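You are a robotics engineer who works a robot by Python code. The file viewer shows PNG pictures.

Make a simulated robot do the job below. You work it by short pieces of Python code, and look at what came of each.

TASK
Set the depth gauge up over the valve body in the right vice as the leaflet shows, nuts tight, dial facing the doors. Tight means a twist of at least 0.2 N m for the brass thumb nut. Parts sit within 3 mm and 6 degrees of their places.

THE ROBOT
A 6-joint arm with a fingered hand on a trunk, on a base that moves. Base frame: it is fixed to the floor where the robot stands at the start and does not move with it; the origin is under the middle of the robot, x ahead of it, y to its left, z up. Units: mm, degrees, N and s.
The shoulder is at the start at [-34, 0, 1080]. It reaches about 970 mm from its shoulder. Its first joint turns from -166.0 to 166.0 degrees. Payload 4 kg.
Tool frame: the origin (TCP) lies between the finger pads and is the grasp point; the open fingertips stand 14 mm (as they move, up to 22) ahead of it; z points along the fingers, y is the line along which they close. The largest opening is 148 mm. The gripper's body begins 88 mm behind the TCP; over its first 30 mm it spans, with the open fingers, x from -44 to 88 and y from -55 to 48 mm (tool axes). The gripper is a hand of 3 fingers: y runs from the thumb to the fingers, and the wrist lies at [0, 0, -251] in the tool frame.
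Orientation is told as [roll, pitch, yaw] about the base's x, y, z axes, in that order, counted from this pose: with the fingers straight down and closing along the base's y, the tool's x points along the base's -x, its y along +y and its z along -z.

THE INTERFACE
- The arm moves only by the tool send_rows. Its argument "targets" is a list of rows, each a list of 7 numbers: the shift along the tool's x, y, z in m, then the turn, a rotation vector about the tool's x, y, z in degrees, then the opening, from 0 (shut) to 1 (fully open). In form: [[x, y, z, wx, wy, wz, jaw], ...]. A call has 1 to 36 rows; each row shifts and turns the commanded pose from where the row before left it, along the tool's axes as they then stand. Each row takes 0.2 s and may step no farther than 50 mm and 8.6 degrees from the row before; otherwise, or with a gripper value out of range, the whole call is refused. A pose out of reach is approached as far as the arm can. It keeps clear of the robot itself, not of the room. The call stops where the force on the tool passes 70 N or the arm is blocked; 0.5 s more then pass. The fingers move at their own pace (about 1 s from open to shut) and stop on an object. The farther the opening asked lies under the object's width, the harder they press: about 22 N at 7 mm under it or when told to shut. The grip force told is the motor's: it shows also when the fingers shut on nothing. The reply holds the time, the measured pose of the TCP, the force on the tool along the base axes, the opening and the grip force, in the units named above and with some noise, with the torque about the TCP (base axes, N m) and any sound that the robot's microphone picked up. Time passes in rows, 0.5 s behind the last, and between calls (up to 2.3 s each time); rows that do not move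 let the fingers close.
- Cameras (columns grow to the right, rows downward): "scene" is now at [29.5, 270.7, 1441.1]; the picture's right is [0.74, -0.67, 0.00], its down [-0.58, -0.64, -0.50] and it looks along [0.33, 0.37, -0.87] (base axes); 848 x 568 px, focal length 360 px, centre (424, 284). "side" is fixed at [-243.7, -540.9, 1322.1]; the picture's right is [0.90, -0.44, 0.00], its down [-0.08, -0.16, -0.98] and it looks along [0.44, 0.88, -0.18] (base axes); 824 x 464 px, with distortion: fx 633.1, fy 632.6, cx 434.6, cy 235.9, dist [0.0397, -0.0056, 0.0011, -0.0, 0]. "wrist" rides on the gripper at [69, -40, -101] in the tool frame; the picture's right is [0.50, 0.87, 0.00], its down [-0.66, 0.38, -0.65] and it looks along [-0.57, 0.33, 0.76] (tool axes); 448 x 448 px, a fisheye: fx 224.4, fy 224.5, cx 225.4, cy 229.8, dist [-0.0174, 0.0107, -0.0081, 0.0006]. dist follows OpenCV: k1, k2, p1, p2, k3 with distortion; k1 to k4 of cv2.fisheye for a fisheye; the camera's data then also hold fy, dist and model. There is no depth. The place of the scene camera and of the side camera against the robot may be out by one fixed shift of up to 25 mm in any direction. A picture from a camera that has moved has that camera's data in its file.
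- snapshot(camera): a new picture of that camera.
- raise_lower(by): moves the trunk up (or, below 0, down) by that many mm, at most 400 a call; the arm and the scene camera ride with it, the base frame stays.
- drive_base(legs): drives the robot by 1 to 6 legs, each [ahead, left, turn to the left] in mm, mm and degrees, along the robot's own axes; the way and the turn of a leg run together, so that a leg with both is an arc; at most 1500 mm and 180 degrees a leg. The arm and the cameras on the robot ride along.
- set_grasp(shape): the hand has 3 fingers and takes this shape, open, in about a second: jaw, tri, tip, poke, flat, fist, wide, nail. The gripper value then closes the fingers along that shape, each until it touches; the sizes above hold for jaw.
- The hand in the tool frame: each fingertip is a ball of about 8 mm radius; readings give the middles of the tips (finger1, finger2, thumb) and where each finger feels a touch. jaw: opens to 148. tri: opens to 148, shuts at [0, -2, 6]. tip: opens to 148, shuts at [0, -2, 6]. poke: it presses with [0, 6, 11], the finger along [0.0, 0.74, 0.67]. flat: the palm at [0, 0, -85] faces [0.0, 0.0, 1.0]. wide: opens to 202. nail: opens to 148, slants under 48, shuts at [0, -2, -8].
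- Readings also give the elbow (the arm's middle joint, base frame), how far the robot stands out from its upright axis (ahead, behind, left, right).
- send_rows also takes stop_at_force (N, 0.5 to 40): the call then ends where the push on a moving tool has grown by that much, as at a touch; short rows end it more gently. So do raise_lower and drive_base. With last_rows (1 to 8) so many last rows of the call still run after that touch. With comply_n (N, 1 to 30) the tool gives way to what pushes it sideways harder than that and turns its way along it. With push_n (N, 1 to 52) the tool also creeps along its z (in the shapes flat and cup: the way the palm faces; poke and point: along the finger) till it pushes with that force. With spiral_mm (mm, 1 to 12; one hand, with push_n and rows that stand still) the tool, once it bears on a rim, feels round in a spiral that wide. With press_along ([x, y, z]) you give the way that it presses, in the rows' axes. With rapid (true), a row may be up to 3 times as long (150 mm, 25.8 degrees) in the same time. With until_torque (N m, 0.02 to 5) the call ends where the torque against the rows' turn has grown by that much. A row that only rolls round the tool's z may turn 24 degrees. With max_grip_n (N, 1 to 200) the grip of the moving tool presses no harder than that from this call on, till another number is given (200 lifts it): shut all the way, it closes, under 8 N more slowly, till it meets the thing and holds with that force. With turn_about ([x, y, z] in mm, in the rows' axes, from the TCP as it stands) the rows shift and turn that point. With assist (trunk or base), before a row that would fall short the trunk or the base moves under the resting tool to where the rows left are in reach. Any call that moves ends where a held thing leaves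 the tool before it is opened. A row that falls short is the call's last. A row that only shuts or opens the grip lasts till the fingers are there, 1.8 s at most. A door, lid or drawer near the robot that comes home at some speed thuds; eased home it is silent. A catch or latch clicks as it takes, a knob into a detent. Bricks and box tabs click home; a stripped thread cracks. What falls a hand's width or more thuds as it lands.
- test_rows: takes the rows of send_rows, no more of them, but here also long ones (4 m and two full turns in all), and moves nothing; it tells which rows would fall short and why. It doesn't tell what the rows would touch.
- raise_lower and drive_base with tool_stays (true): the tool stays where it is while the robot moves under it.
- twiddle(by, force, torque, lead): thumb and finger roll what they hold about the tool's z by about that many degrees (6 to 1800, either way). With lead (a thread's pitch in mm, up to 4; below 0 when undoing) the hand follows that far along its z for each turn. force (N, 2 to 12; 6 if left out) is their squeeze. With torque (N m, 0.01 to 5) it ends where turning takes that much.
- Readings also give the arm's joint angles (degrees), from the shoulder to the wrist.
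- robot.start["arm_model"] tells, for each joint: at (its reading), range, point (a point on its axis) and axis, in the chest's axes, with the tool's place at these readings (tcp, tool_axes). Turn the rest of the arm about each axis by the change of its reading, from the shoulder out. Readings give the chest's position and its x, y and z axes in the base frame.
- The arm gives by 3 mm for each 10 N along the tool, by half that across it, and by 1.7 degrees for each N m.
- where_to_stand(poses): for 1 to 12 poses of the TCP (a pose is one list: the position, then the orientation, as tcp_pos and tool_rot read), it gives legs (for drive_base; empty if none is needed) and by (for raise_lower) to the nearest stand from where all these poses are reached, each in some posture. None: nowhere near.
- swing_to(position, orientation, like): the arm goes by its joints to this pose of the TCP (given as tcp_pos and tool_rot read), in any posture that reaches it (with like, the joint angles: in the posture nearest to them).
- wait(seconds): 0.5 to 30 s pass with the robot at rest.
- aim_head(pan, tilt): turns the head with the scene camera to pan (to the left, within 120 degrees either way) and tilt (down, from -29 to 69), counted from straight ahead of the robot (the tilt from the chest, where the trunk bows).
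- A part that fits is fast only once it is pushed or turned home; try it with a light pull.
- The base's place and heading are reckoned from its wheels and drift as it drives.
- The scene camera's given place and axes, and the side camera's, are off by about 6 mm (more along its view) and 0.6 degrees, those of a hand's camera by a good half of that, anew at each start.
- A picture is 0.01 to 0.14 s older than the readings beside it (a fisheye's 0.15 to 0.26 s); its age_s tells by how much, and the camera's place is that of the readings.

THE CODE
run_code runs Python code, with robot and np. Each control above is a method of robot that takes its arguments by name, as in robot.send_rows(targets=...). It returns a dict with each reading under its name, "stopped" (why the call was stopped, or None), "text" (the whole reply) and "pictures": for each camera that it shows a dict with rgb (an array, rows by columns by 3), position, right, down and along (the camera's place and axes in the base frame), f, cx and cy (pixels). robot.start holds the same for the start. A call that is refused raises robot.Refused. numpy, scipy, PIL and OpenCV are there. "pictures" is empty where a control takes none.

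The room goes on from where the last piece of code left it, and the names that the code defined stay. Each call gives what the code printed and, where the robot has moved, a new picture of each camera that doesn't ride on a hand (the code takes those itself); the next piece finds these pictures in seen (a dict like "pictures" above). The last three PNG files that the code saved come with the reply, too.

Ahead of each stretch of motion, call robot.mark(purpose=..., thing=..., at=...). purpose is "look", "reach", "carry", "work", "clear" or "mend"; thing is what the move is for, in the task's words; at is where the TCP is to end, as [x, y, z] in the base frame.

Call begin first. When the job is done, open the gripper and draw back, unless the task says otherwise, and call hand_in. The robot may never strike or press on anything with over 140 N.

Request:
begin()

```text
The code runs in /workdir/runs/start0.
clock: 0.0
tcp_pos: [399.0, -44.9, 973.4]
tool_rot: [0.0, -0.1, 0.0]
force: [-0.3, -0.2, -0.3]
ft_torque: [0.01, -0.02, -0.02]
width: 147.8
gripper_force: 0.0
shape: jaw
fingertips: [[71.2, 40.8, 5.8], [-71.3, 41.4, 5.4], [0.2, -82.3, 5.5]]
joint angles: [6.4, 8.4, 0.0, 113.6, 1.4, 48.6, -97.2]
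elbow: [118.7, -8.8, 1424.3]
trunk travel left (down, up): [-232.0, 85.0]
robot x, y, heading: [-0.3, -1.0, 0.1]
stands out: [482.0, 300.0, 409.0, 260.0]
chest position: [-63.0, -0.3, 1085.1]
chest axes: [[0.9863, 0.0, -0.165], [0.0, 1.0, 0.0], [0.165, 0.0, 0.9863]]
head pan, tilt: [47.8, 60.1]
at 0 s; pictures: scene, side
```

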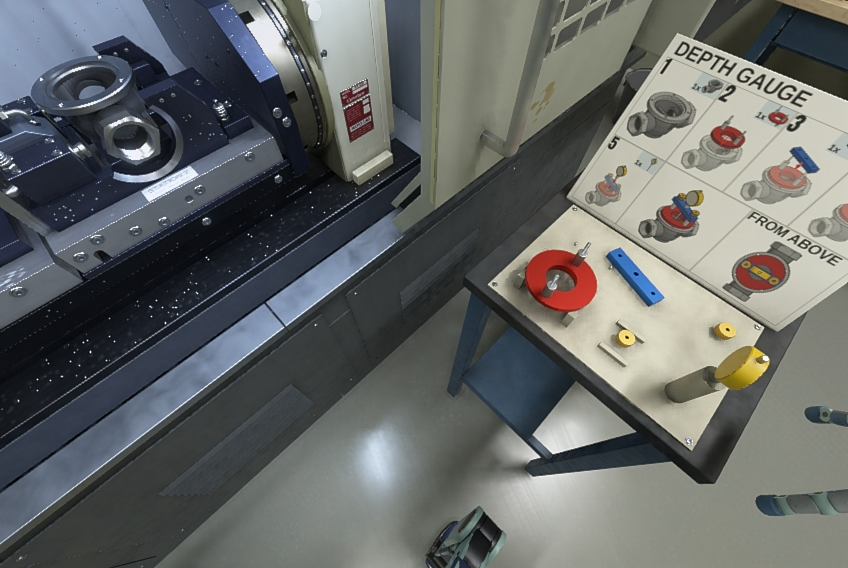

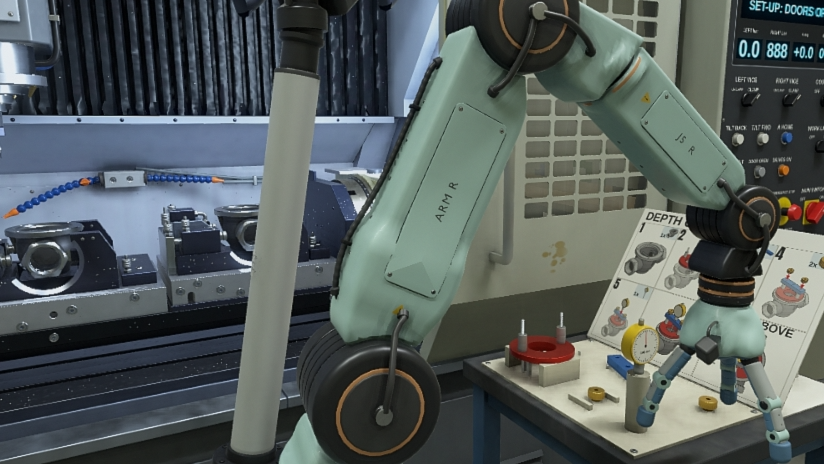

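```python
import numpy as np, cv2, os
from PIL import Image
print(robot.start.keys())
print(robot.start.get('arm_model'))
pics = robot.start['pictures']
for k,v in pics.items():
    print(k, {a:(b if a!='rgb' else b.shape) for a,b in v.items()})
def save(img,name,box=None,scale=1):
    im=Image.fromarray(img.astype(np.uint8))
    if box: im=im.crop(box)
    if scale!=1: im=im.resize((int(im.width*scale),int(im.height*scale)),Image.LANCZOS)
    im.save(name)
sc=pics['scene']['rgb']
save(sc,'a.png',(560,20,848,340),4)
save(sc,'b.png',(470,200,790,470),4)
save(pics['side']['rgb'],'c.png',(480,190,824,464),4)
```

```text
dict_keys(['stopped', 'text', 'clock', 'tcp_pos', 'tool_rot', 'force', 'ft_torque', 'width', 'gripper_force', 'shape', 'fingertips', 'joint angles', 'elbow', 'trunk travel left (down, up)', 'robot x, y, heading', 'stands out', 'chest position', 'chest axes', 'head pan, tilt', 'pictures', 'arm_model'])
{'at': [6.37, 8.38, 0.0, 113.61, 1.4, 48.58, -97.21], 'range': [[-164.0, 164.0], [-84.0, 118.0], [0.0, 0.0], [2.0, 147.0], [-164.0, 164.0], [-115.0, 115.0], [-172.0, 172.0]], 'point': [[30.0, 0.0, -167.5], [30.0, 0.0, 0.0], [46.3, -1.8, 111.1], [121.6, -10.2, 364.9], [234.8, -22.9, 338.5], [432.9, -45.0, 214.0], [444.5, -45.0, 145.0]], 'axis': [[0.0, 0.0, -1.0], [0.111, 0.9938, 0.0], [0.0, 0.0, 0.0], [0.111, 0.9938, 0.0], [0.8429, -0.0941, -0.5297], [0.1238, 0.9921, 0.0207], [0.1651, 0.0, -0.9863]], 'slides': [False, False, False, False, False, False, False], 'tcp': [474.3, -45.0, -33.2], 'tool_axes': [[-0.9863, 0.0, -0.1651], [0.0, 1.0, 0.0], [0.1651, 0.0, -0.9863]]}
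scene {'position': array([  29.5,  270.7, 1441.1]), 'right': array([ 0.7411, -0.6713,  0.    ]), 'down': array([-0.582 , -0.6425, -0.4985]), 'along': array([ 0.3347,  0.3695, -0.8669]), 'f': 359.9, 'cx': 424.0, 'cy': 284.0, 'age_s': 0.045, 'rgb': (568, 848, 3)}
wrist {'position': array([ 329.4,  -83.4, 1075.3]), 'right': array([-0.4995,  0.8663,  0.001 ]), 'down': array([0.6557, 0.3772, 0.654 ]), 'along': array([ 0.5662,  0.3274, -0.7565]), 'f': 224.4, 'cx': 225.4, 'cy': 229.8, 'fy': 224.5, 'dist': array([-0.0174,  0.0107, -0.0081,  0.0006]), 'model': 'fisheye', 'age_s': 0.208, 'rgb': (448, 448, 3)}
side {'position': array([-243.7, -540.9, 1322.1]), 'right': array([ 0.8968, -0.4424,  0.    ]), 'down': array([-0.0784, -0.1589, -0.9842]), 'along': array([ 0.4354,  0.8826, -0.1772]), 'f': 633.1, 'cx': 434.6, 'cy': 235.9, 'fy': 632.6, 'dist': array([ 0.0397, -0.0056,  0.0011, -0.    ,  0.    ]), 'model': 'radial', 'age_s': 0.043, 'rgb': (464, 824, 3)}
at 0 s; pictures: a.png, b.png, c.png
```

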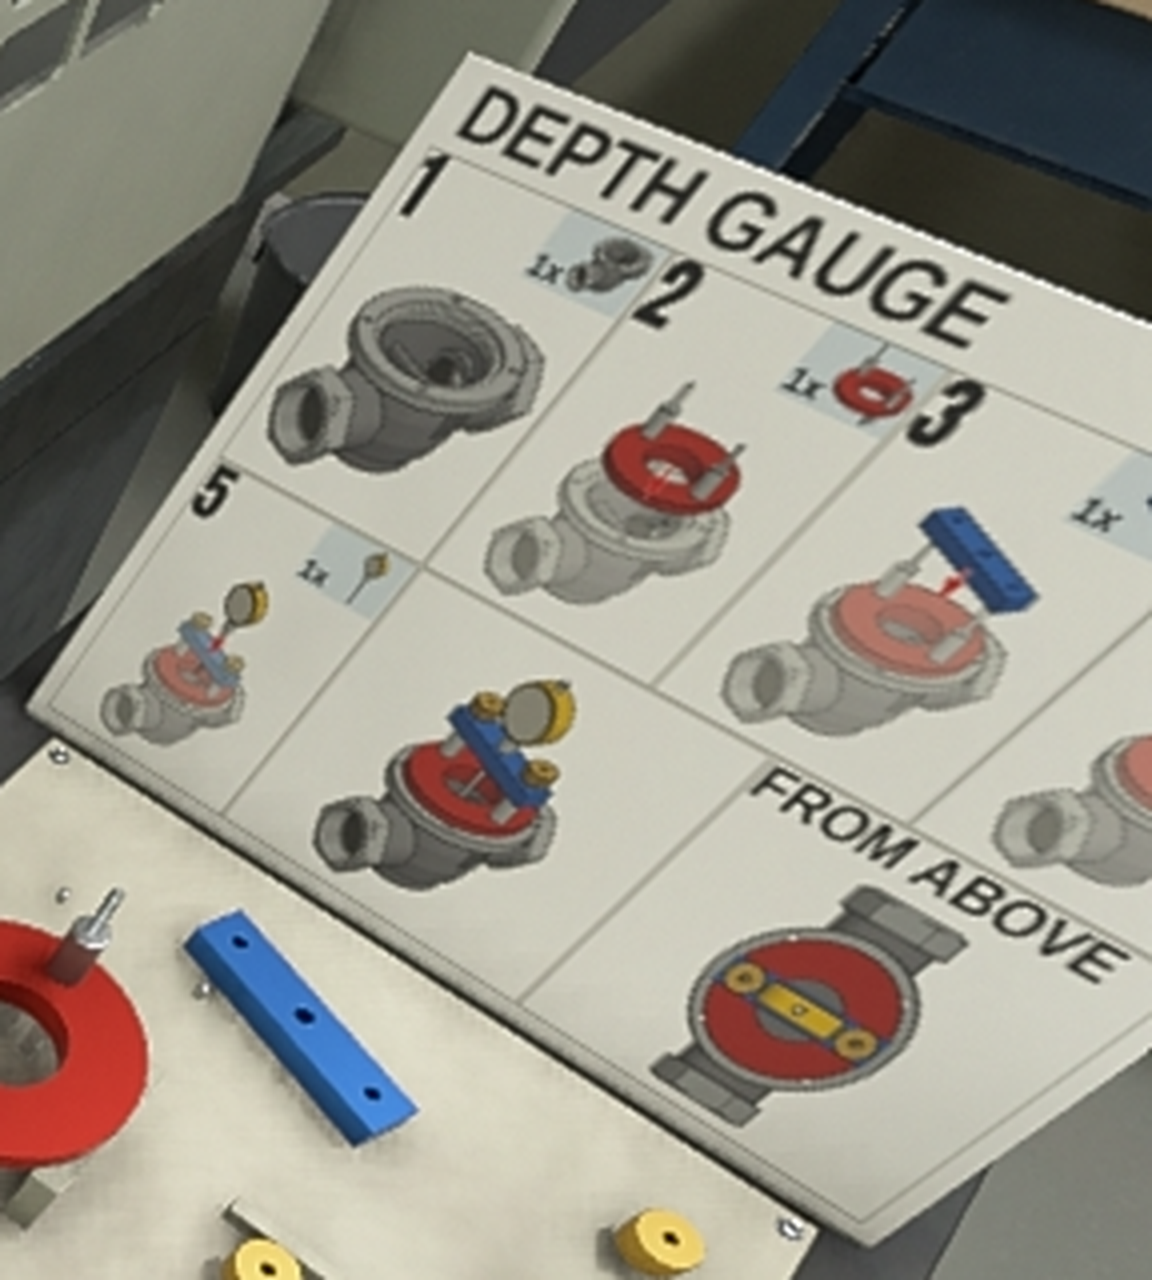

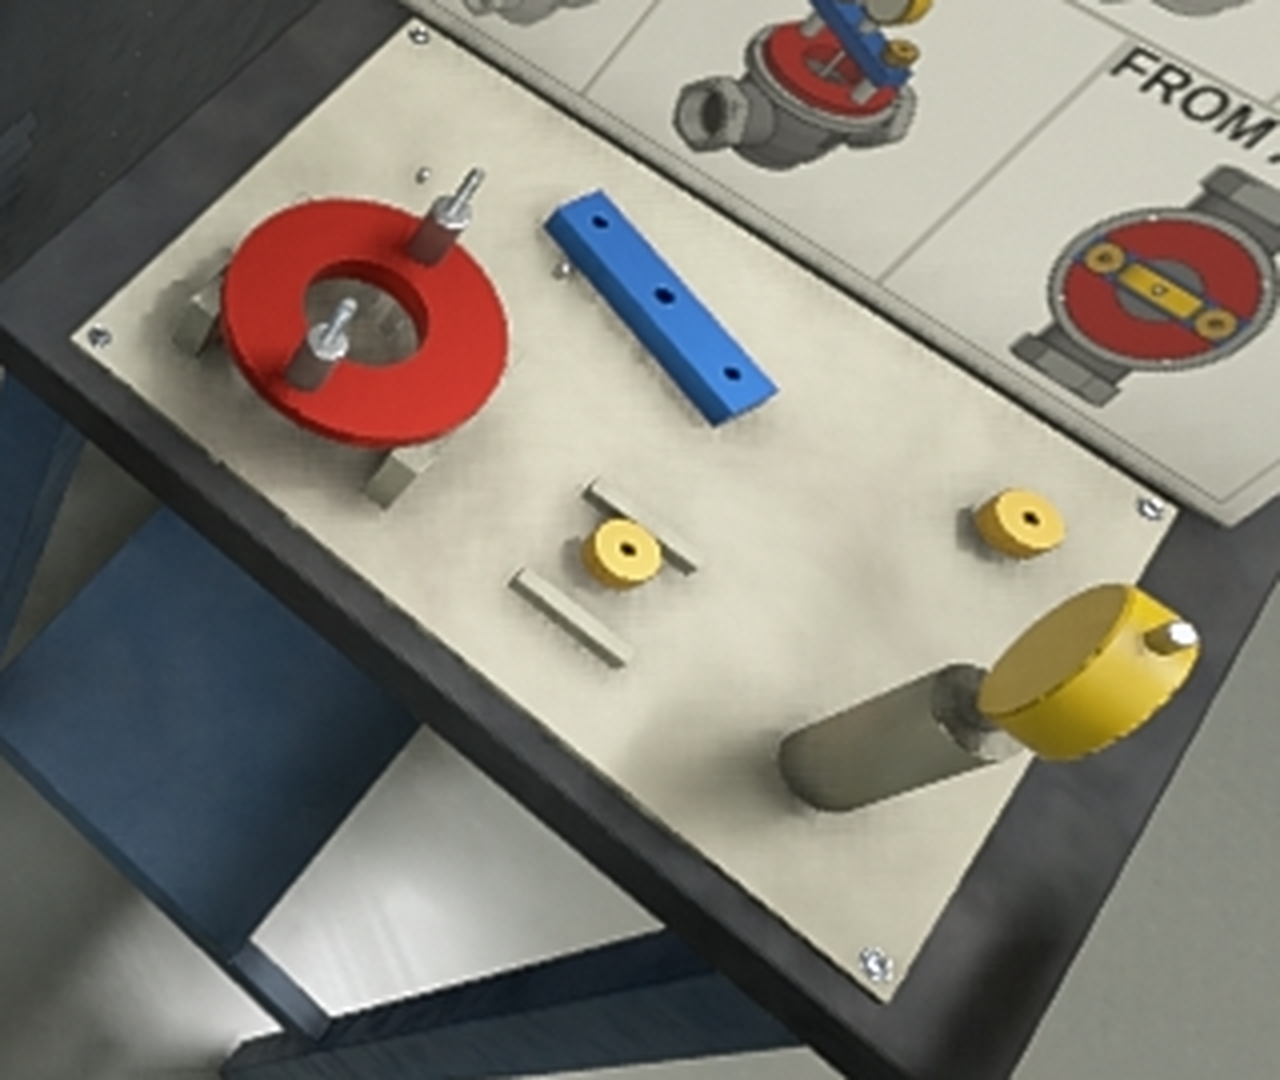

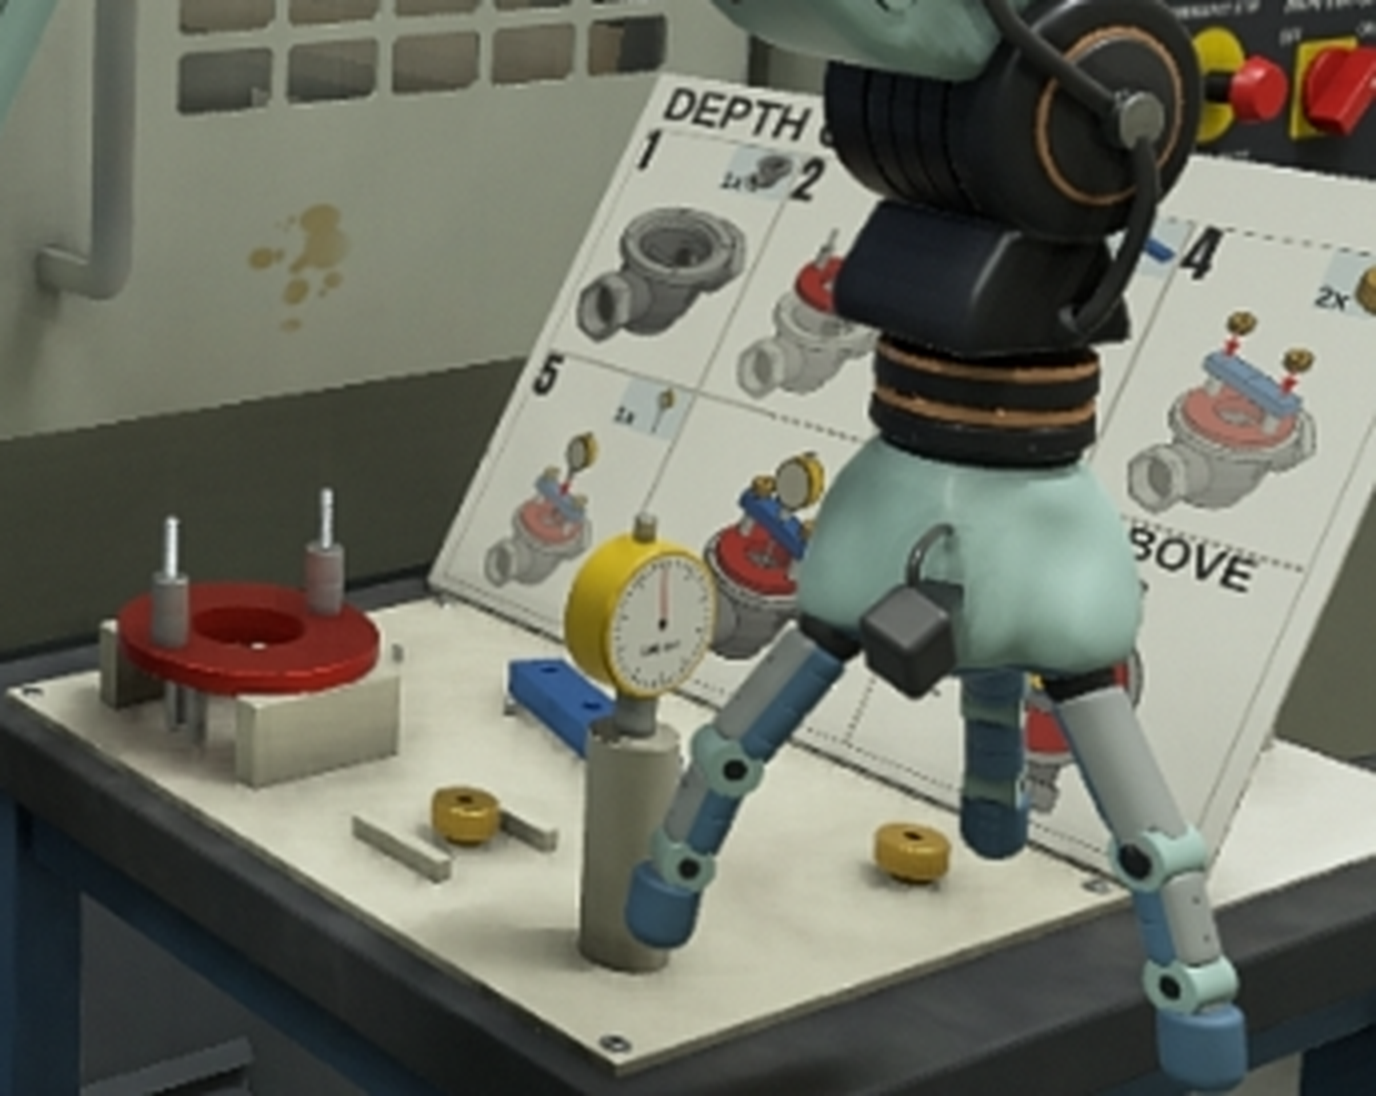

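```python
save(pics['wrist']['rgb'],'a.png',None,3)
save(sc,'b.png',(0,10,300,240),4.5)
save(pics['side']['rgb'],'c.png',(0,130,400,360),3.5)
```

```text
at 0 s; pictures: a.png, b.png, c.png
```

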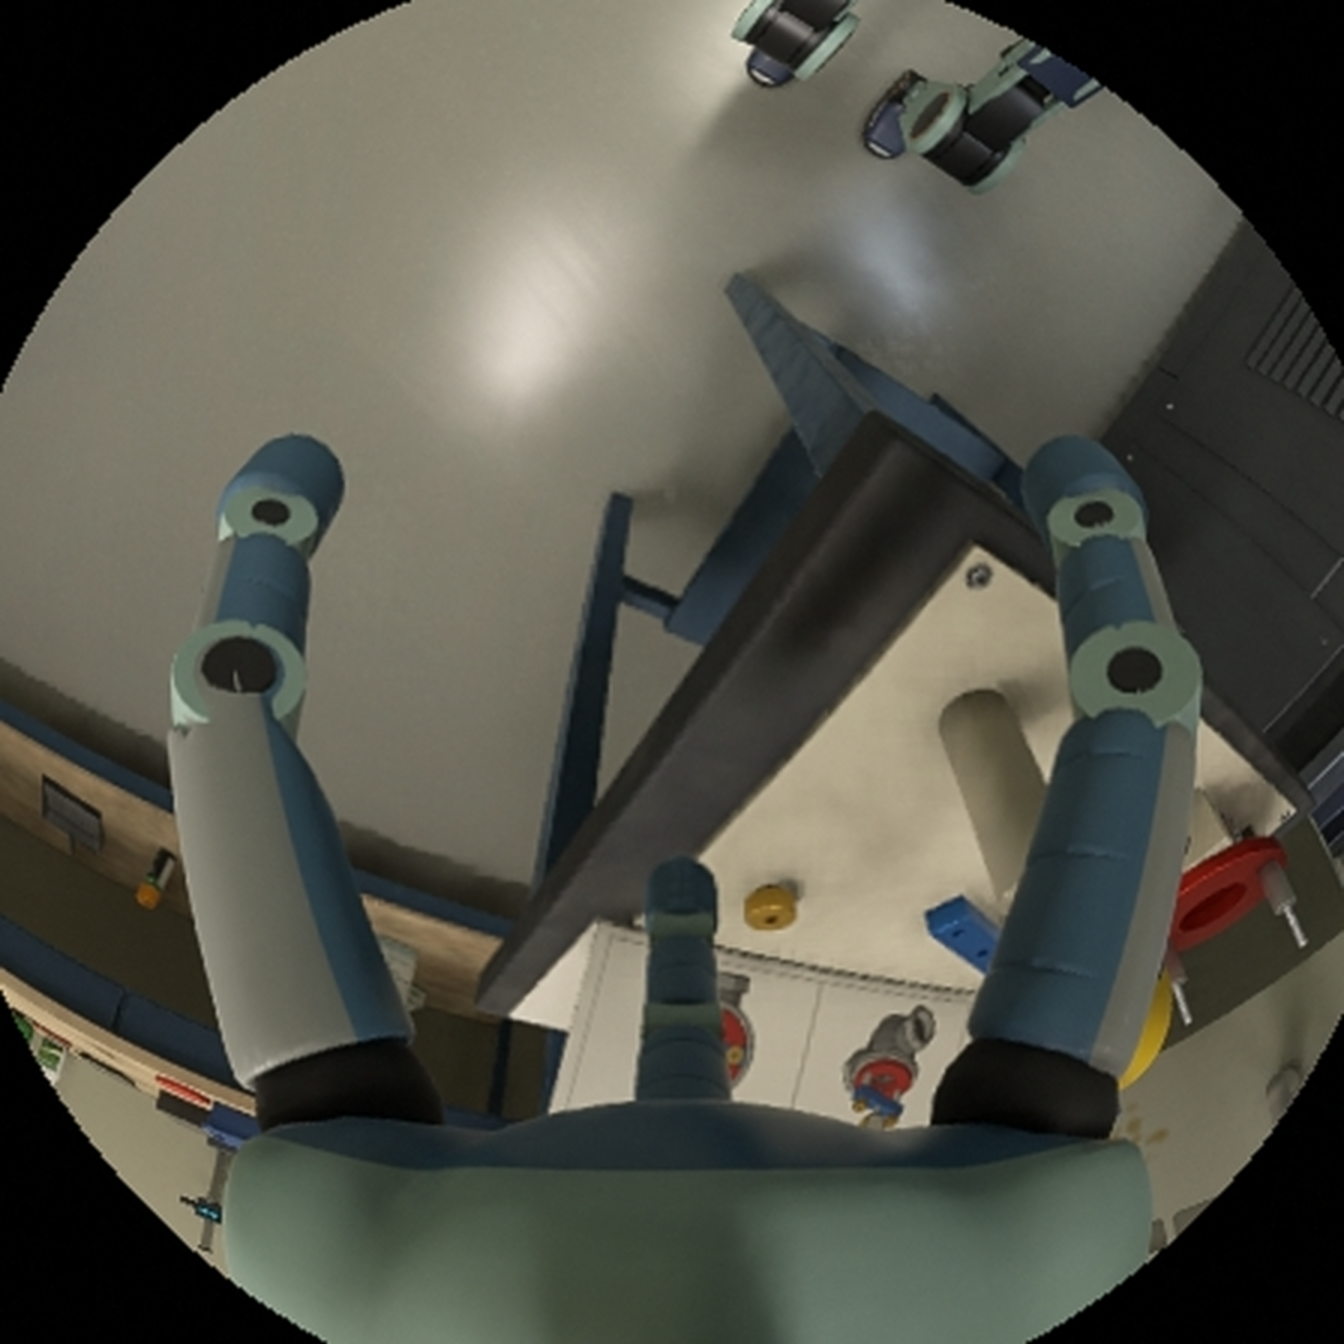

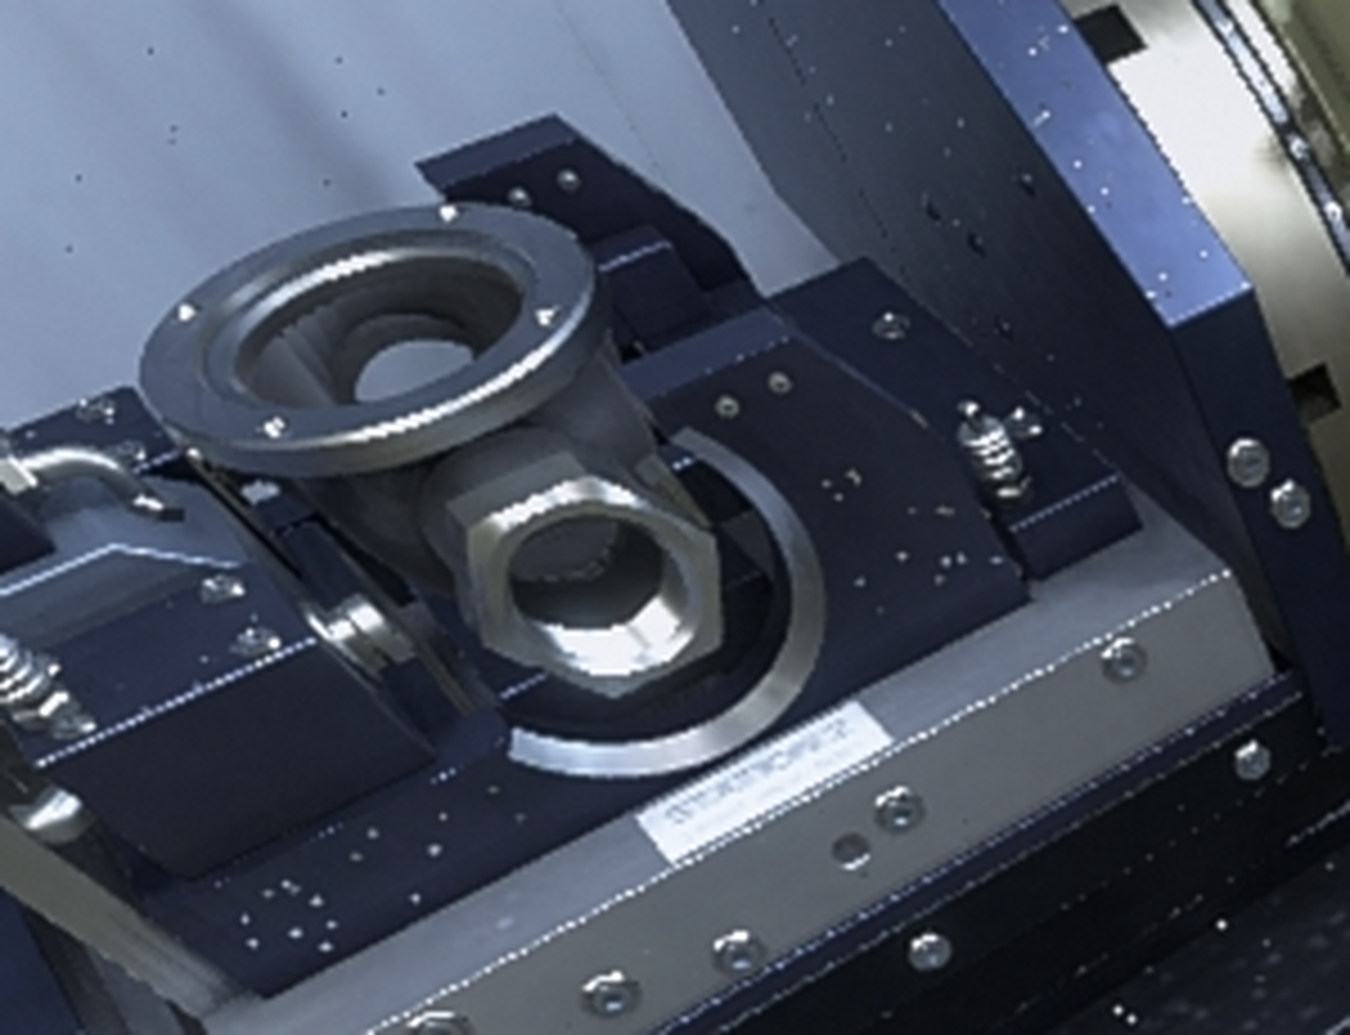

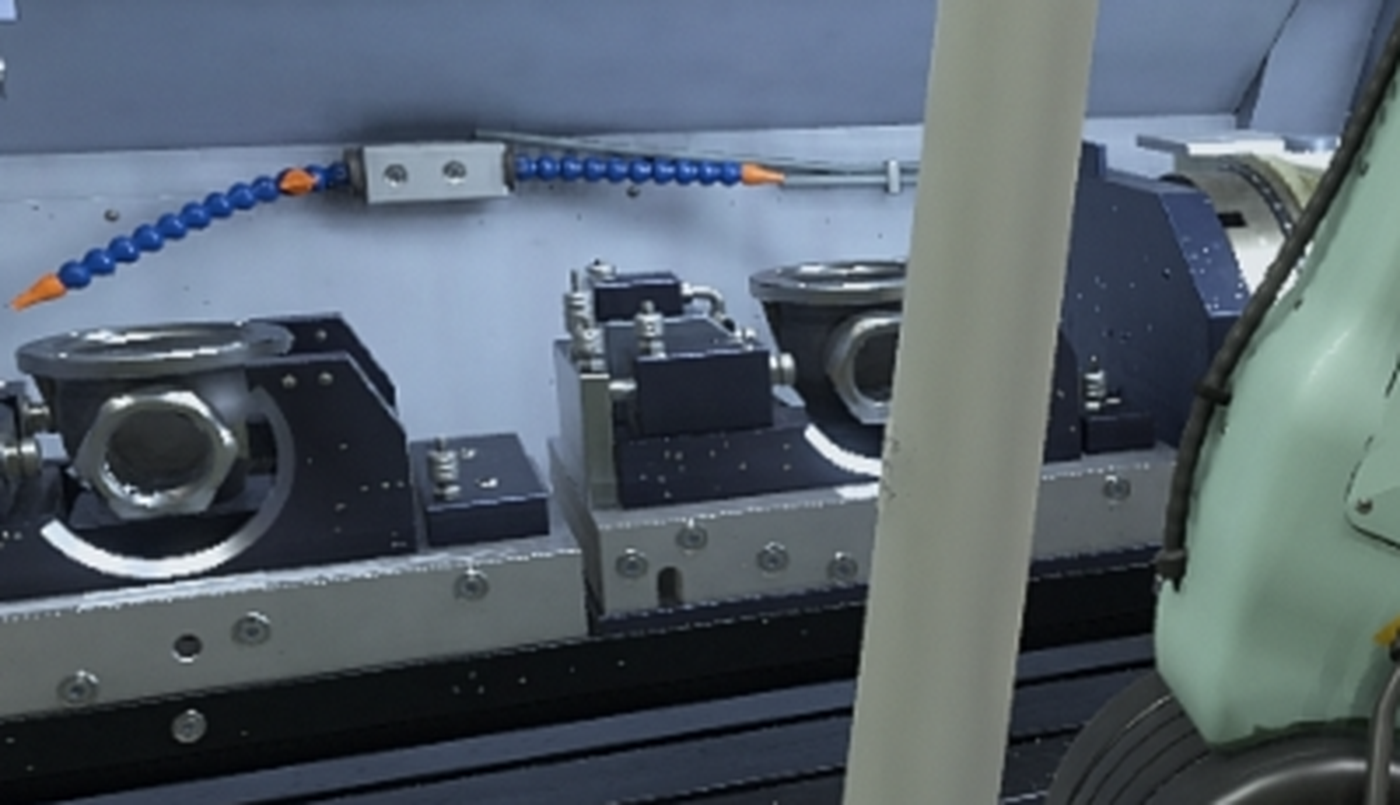

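```python
from scipy.spatial.transform import Rotation as Rot
from scipy.optimize import least_squares
np.set_printoptions(precision=2,suppress=True,linewidth=160)
def camR(c):
    R=np.array([c['right'],c['down'],c['along']],float)
    u,s,vt=np.linalg.svd(R); return u@vt
def proj(c,P):
    P=np.atleast_2d(np.asarray(P,float))
    q=(P-np.asarray(c['position']))@camR(c).T
    m=c.get('model'); fx=c['f']; fy=c.get('fy',fx)
    if m=='fisheye':
        r=np.hypot(q[:,0],q[:,1]); th=np.arctan2(r,q[:,2]); k=c['dist']
        td=th*(1+k[0]*th**2+k[1]*th**4+k[2]*th**6+k[3]*th**8)
        x=q[:,0]/np.maximum(r,1e-9)*td; y=q[:,1]/np.maximum(r,1e-9)*td
    else:
        x=q[:,0]/q[:,2]; y=q[:,1]/q[:,2]
        if m=='radial':
            k1,k2,p1,p2,k3=c['dist']; r2=x*x+y*y; d=1+k1*r2+k2*r2**2+k3*r2**3
            x,y=x*d+2*p1*x*y+p2*(r2+2*x*x), y*d+p1*(r2+2*y*y)+2*p2*x*y
    return np.stack([fx*x+c['cx'],fy*y+c['cy']],1)
def ray(c,uv):
    fx=c['f']; fy=c.get('fy',fx); m=c.get('model')
    x=(uv[0]-c['cx'])/fx; y=(uv[1]-c['cy'])/fy
    if m=='fisheye':
        td=np.hypot(x,y); k=c['dist']; th=td
        for i in range(30): th=td/(1+k[0]*th**2+k[1]*th**4+k[2]*th**6+k[3]*th**8)
        d=np.array([np.sin(th)*x/max(td,1e-9),np.sin(th)*y/max(td,1e-9),np.cos(th)])
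    elif m=='radial':
        K=np.array([[fx,0,c['cx']],[0,fy,c['cy']],[0,0,1]])
        p=cv2.undistortPoints(np.array([[uv]],float),K,np.array(c['dist'],float))[0,0]
        d=np.array([p[0],p[1],1])
    else: d=np.array([x,y,1])
    d=camR(c).T@d; return d/np.linalg.norm(d)
def onz(c,uv,z):
    d=ray(c,uv); o=np.asarray(c['position'],float); return o+d*(z-o[2])/d[2]
def tri(obs):
    A=np.zeros((3,3)); b=np.zeros(3)
    for c,uv in obs:
        d=ray(c,uv); M=np.eye(3)-np.outer(d,d); A+=M; b+=M@np.asarray(c['position'],float)
    P=np.linalg.solve(A,b)
    return P,[np.round(proj(c,P)[0]-np.array(uv),1) for c,uv in obs]
def zoom(c,name,box,s,pts=None,grid=True,gamma=None):
    img=c['rgb'] if isinstance(c,dict) else c
    x0,y0,x1,y1=box
    im=np.array(Image.fromarray(img.astype(np.uint8)).crop(box).resize((int((x1-x0)*s),int((y1-y0)*s)),Image.BICUBIC))
    if gamma: im=(255*(im/255.)**gamma).astype(np.uint8)
    im=np.ascontiguousarray(im)
    if grid:
        st=10 if (x1-x0)<=200 else 20
        for x in range((x0//st+1)*st,x1,st):
            X=int((x-x0+.5)*s); cv2.line(im,(X,0),(X,8),(255,0,255),1); cv2.putText(im,str(x),(X-12,20),0,0.4,(255,0,255),1)
        for y in range((y0//st+1)*st,y1,st):
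            Y=int((y-y0+.5)*s); cv2.line(im,(0,Y),(8,Y),(255,0,255),1); cv2.putText(im,str(y),(10,Y+4),0,0.4,(255,0,255),1)
    if pts is not None:
        for p in np.atleast_2d(pts):
            cv2.circle(im,(int(round((p[0]-x0+.5)*s)),int(round((p[1]-y0+.5)*s))),2,(0,255,0),-1)
    Image.fromarray(im).save(name)
def unz(box,s,XY): return ((XY[0])/s-.5+box[0],(XY[1])/s-.5+box[1])
S0=pics['scene']; D0=pics['side']; W0=pics['wrist']
zoom(D0,'a.png',(495,305,605,395),12)
zoom(S0,'b.png',(505,232,615,332),12)
zoom(D0,'c.png',(560,310,730,440),8)
```

```text
at 0 s; pictures: a.png, b.png, c.png
```

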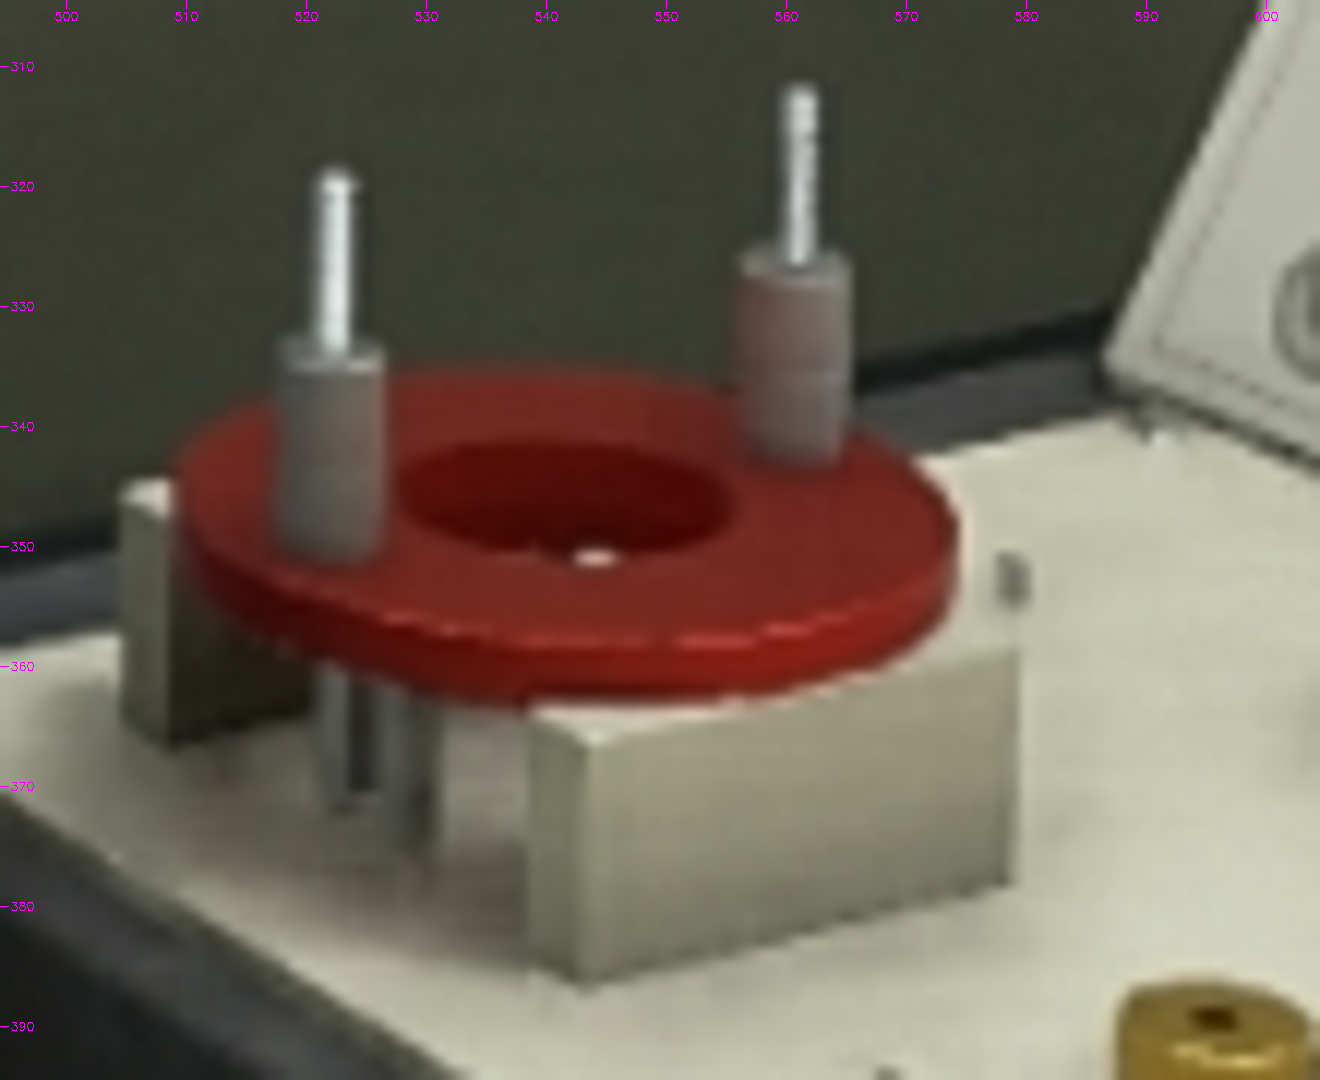

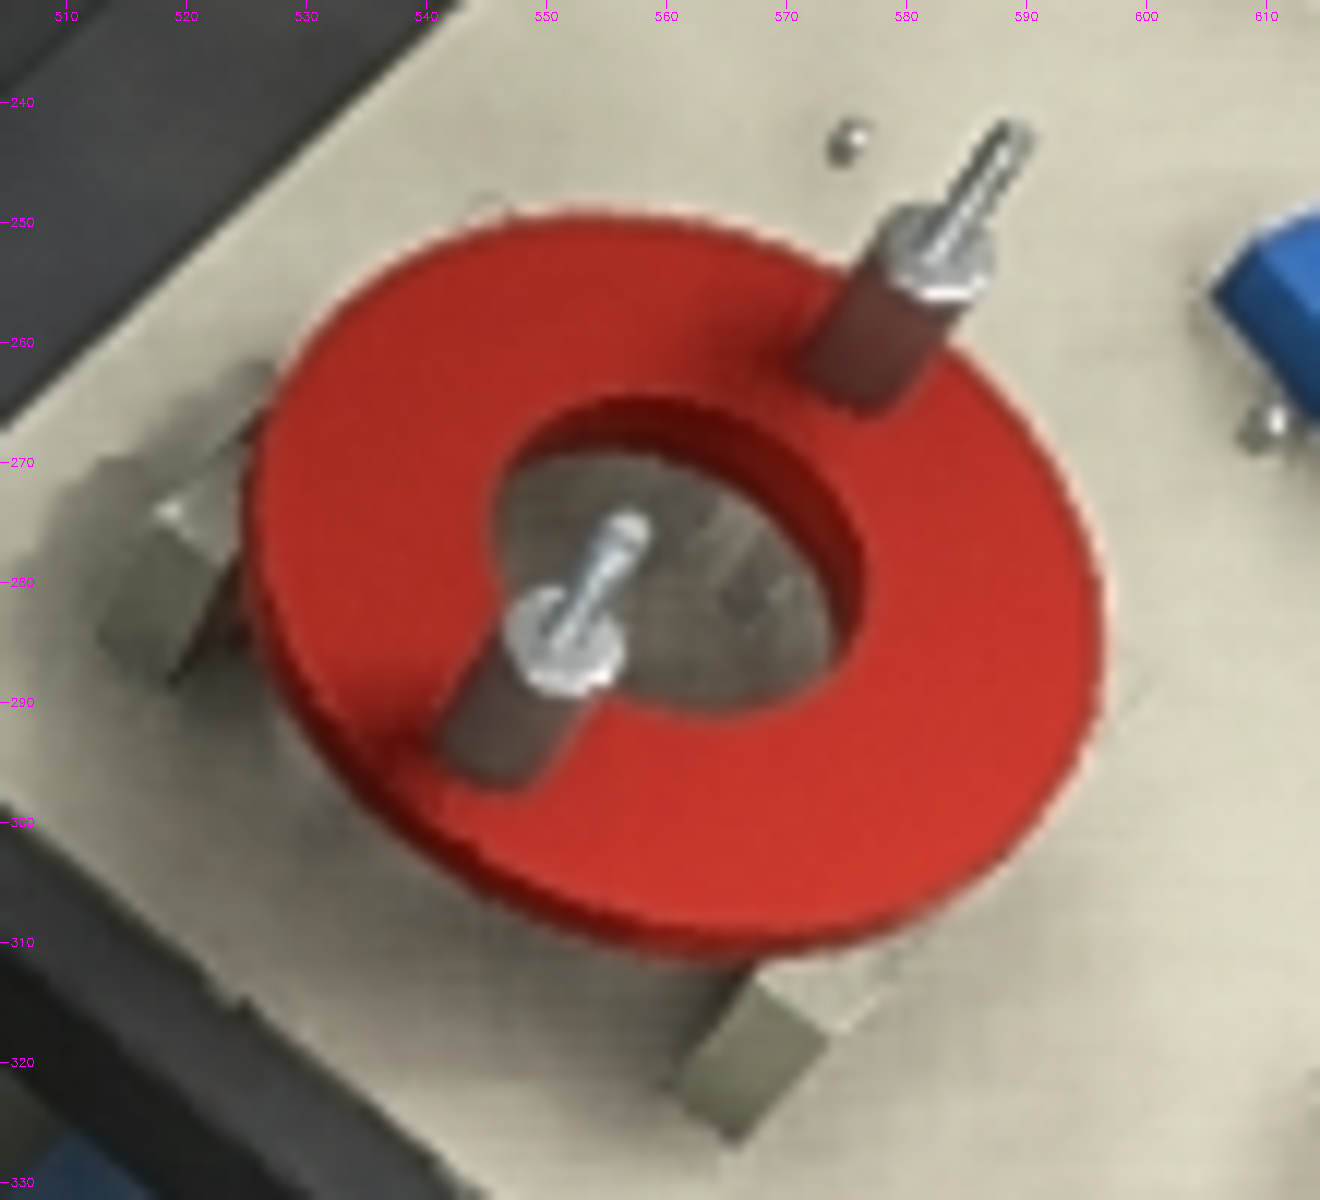

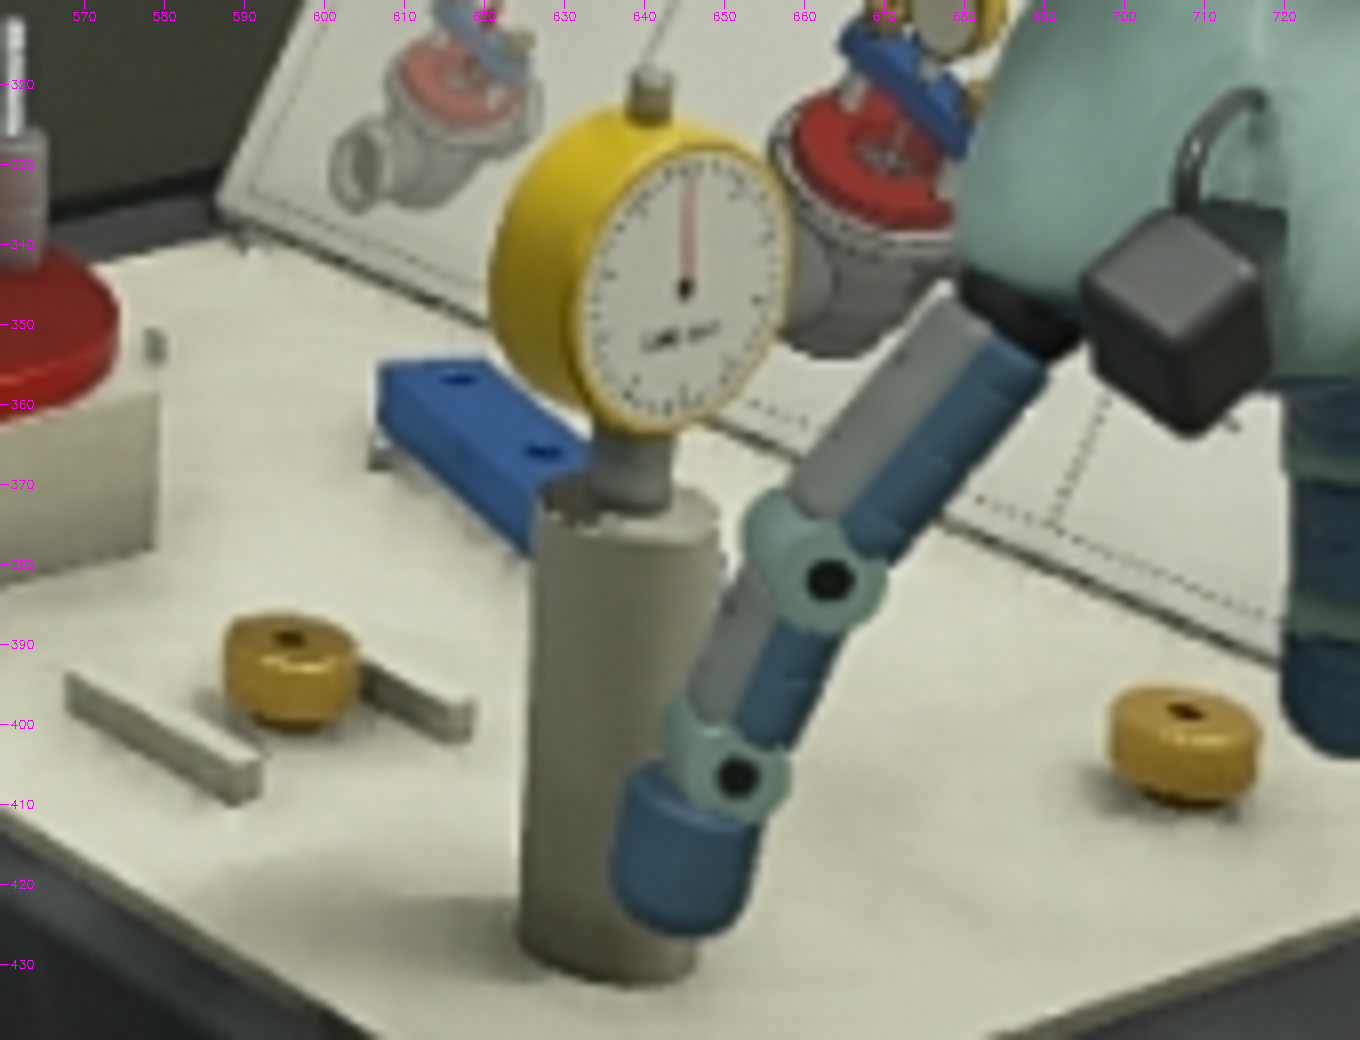

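```python
R0=np.array([[-1,0,0],[0,1,0],[0,0,-1.]])
def toolR(rpy): return Rot.from_euler('xyz',rpy,degrees=True).as_matrix()@R0
def rpyof(R): return Rot.from_matrix(R@R0.T).as_euler('xyz',degrees=True)
def tips(r): return np.array(r['tcp_pos'])+np.array(r['fingertips'])@toolR(r['tool_rot']).T
T=tips(robot.start); print(T)
print(proj(S0,T)); print(proj(D0,T)); print(proj(W0,T))
zoom(S0,'a.png',(740,390,848,530),8,proj(S0,T))
zoom(D0,'b.png',(620,340,810,464),7,proj(D0,T))
zoom(W0,'c.png',(40,110,410,330),3.5,proj(W0,T))
pp={'stud near top':((556.6,275.7),(522.4,319.2)),
'stud far top':((588.6,242.8),(561.2,312.2)),
'nut A':((626.6,337.0),(595.7,389.2)),
'nut B':((727.2,329.0),(707.6,398.4)),
'bar h1':((619.3,255.0),(616.9,356.8)),
'bar h2':((635.8,273.4),(627.4,366.0)),
'dial cap':((764.8,358.3),(640.6,319.0)),
'plate corner':((691.5,450),(634.5,457.2)),
'plate corner L':((487.5,284.3),(481.5,362.3)),
}
for k,(a,b) in pp.items(): print(k,*tri([(S0,a),(D0,b)]))
```

```text
[[ 327.81   -4.1   967.48]
 [ 470.31   -3.5   968.12]
 [ 398.81 -127.2   967.9 ]]
[[780.99 494.42]
 [826.94 406.6 ]
 [927.24 541.38]]
[[658.15 413.81]
 [738.61 392.29]
 [792.09 447.4 ]]
[[349.55 155.25]
 [223.91 291.1 ]
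 [ 96.05 156.39]]
stud near top [362.79 343.87 983.07] [array([ 0.4, -0.2]), array([-0.3,  0.2])]
stud far top [448.86 347.46 983.14] [array([ 0.3, -0.2]), array([-0.3,  0.2])]
nut A [416.05 210.74 896.62] [array([ 0.4, -0.2]), array([-0.4,  0.2])]
nut B [549.19 108.53 897.12] [array([ 0.4, -0.2]), array([-0.3,  0.3])]
bar h1 [547.86 308.   895.59] [array([ 0.5, -0.3]), array([-0.4,  0.3])]
bar h2 [534.58 266.26 895.5 ] [array([ 0.3, -0.1]), array([-0.2,  0.2])]
dial cap [ 402.7   108.25 1046.01] [array([-0.1,  0. ]), array([ 0., -0.])]
plate corner [347.62  51.27 876.72] [array([ 0.4, -0.1]), array([-0.3,  0.2])]
plate corner L [333.32 433.15 877.34] [array([ 0.7, -0.4]), array([-0.7,  0.3])]
at 0 s; pictures: a.png, b.png, c.png
```

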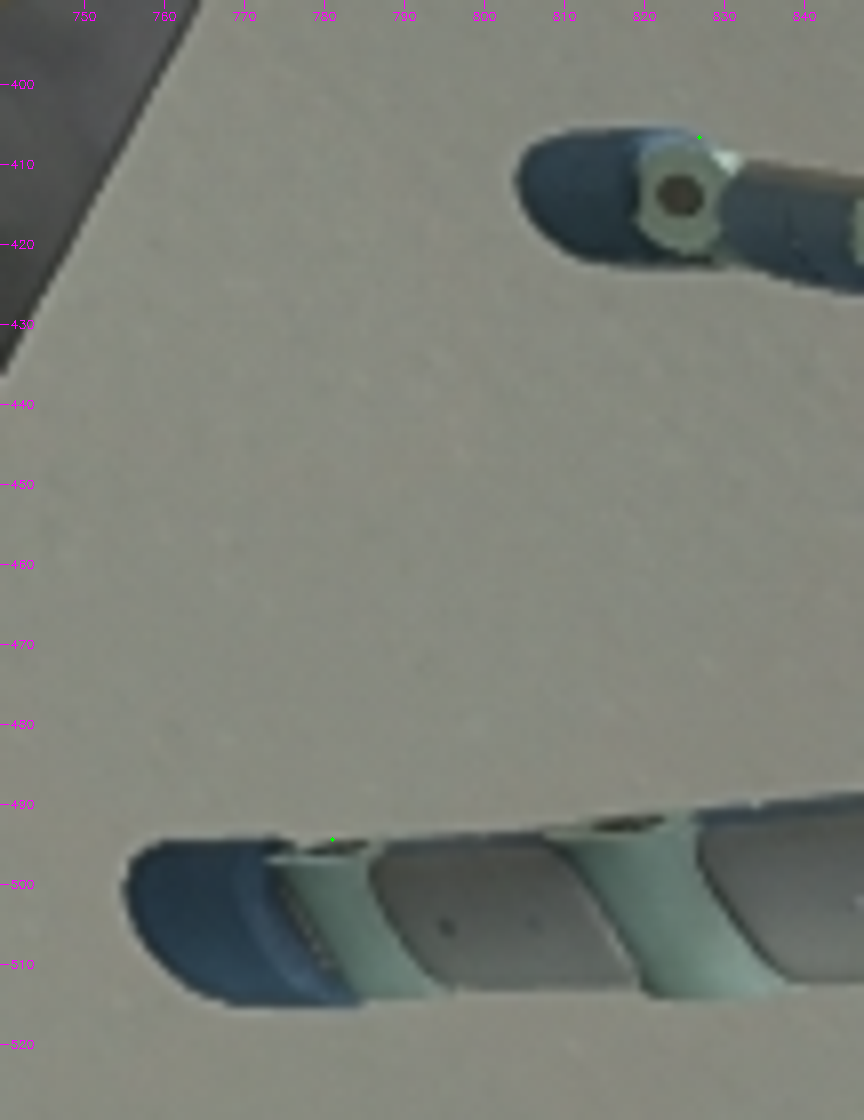

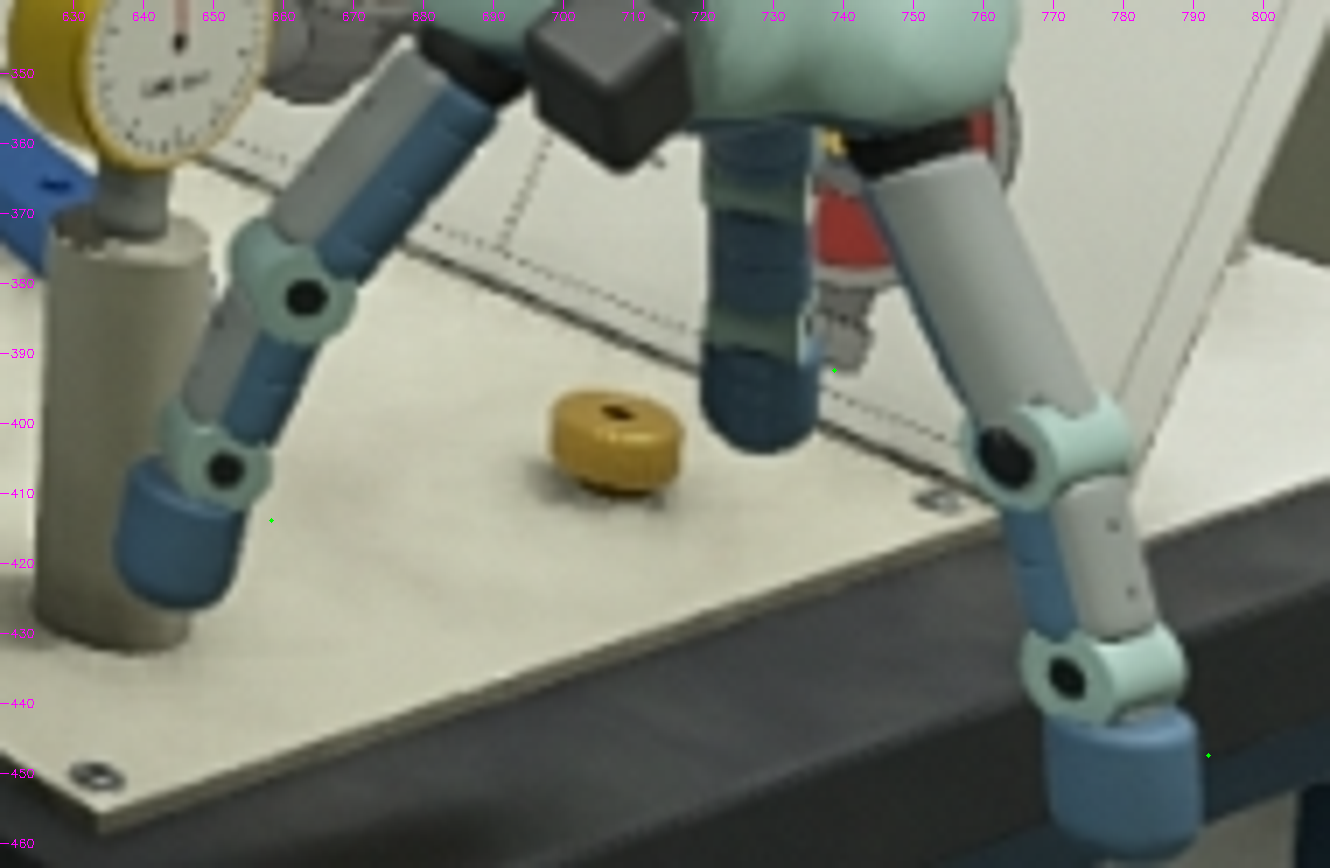

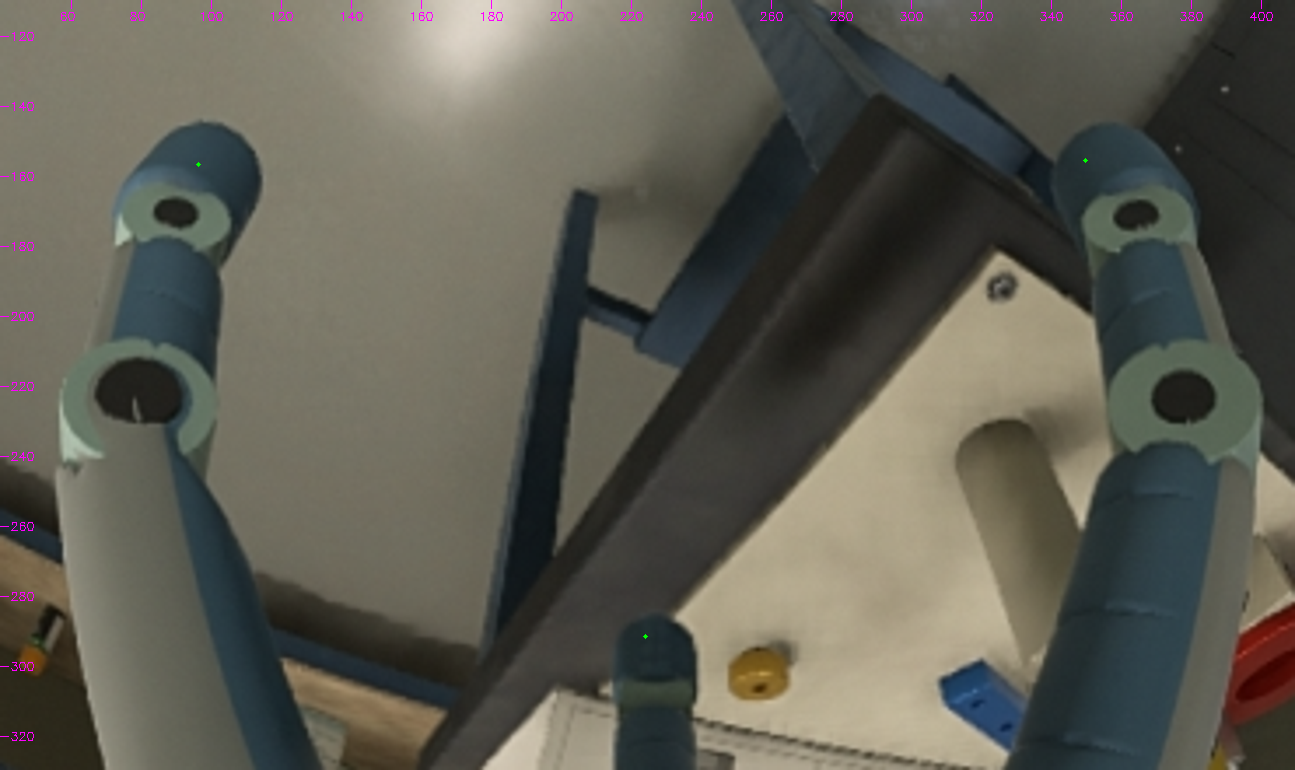

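```python
# average several stills to cut the grain
def avgsnap(cam,n=4):
    L=[robot.snapshot(camera=cam)['pictures'][cam] for i in range(n)]
    c=dict(L[-1]); c['rgb']=np.mean([l['rgb'].astype(float) for l in L],0).round().astype(np.uint8)
    c['position']=np.mean([l['position'] for l in L],0)
    for k in('right','down','along'): c[k]=np.mean([l[k] for l in L],0)
    return c
S0=avgsnap('scene',6); D0=avgsnap('side',6); W0=avgsnap('wrist',4)
zoom(S0,'a.png',(670,90,830,210),9)
zoom(S0,'b.png',(630,170,810,310),8)
zoom(S0,'c.png',(20,40,180,180),9)
print(S0['position'],W0['position'])
```

```text
[  29.5  270.7 1441.1] [ 329.4  -83.4 1075.3]
at 0 s; pictures: a.png, b.png, c.png
```

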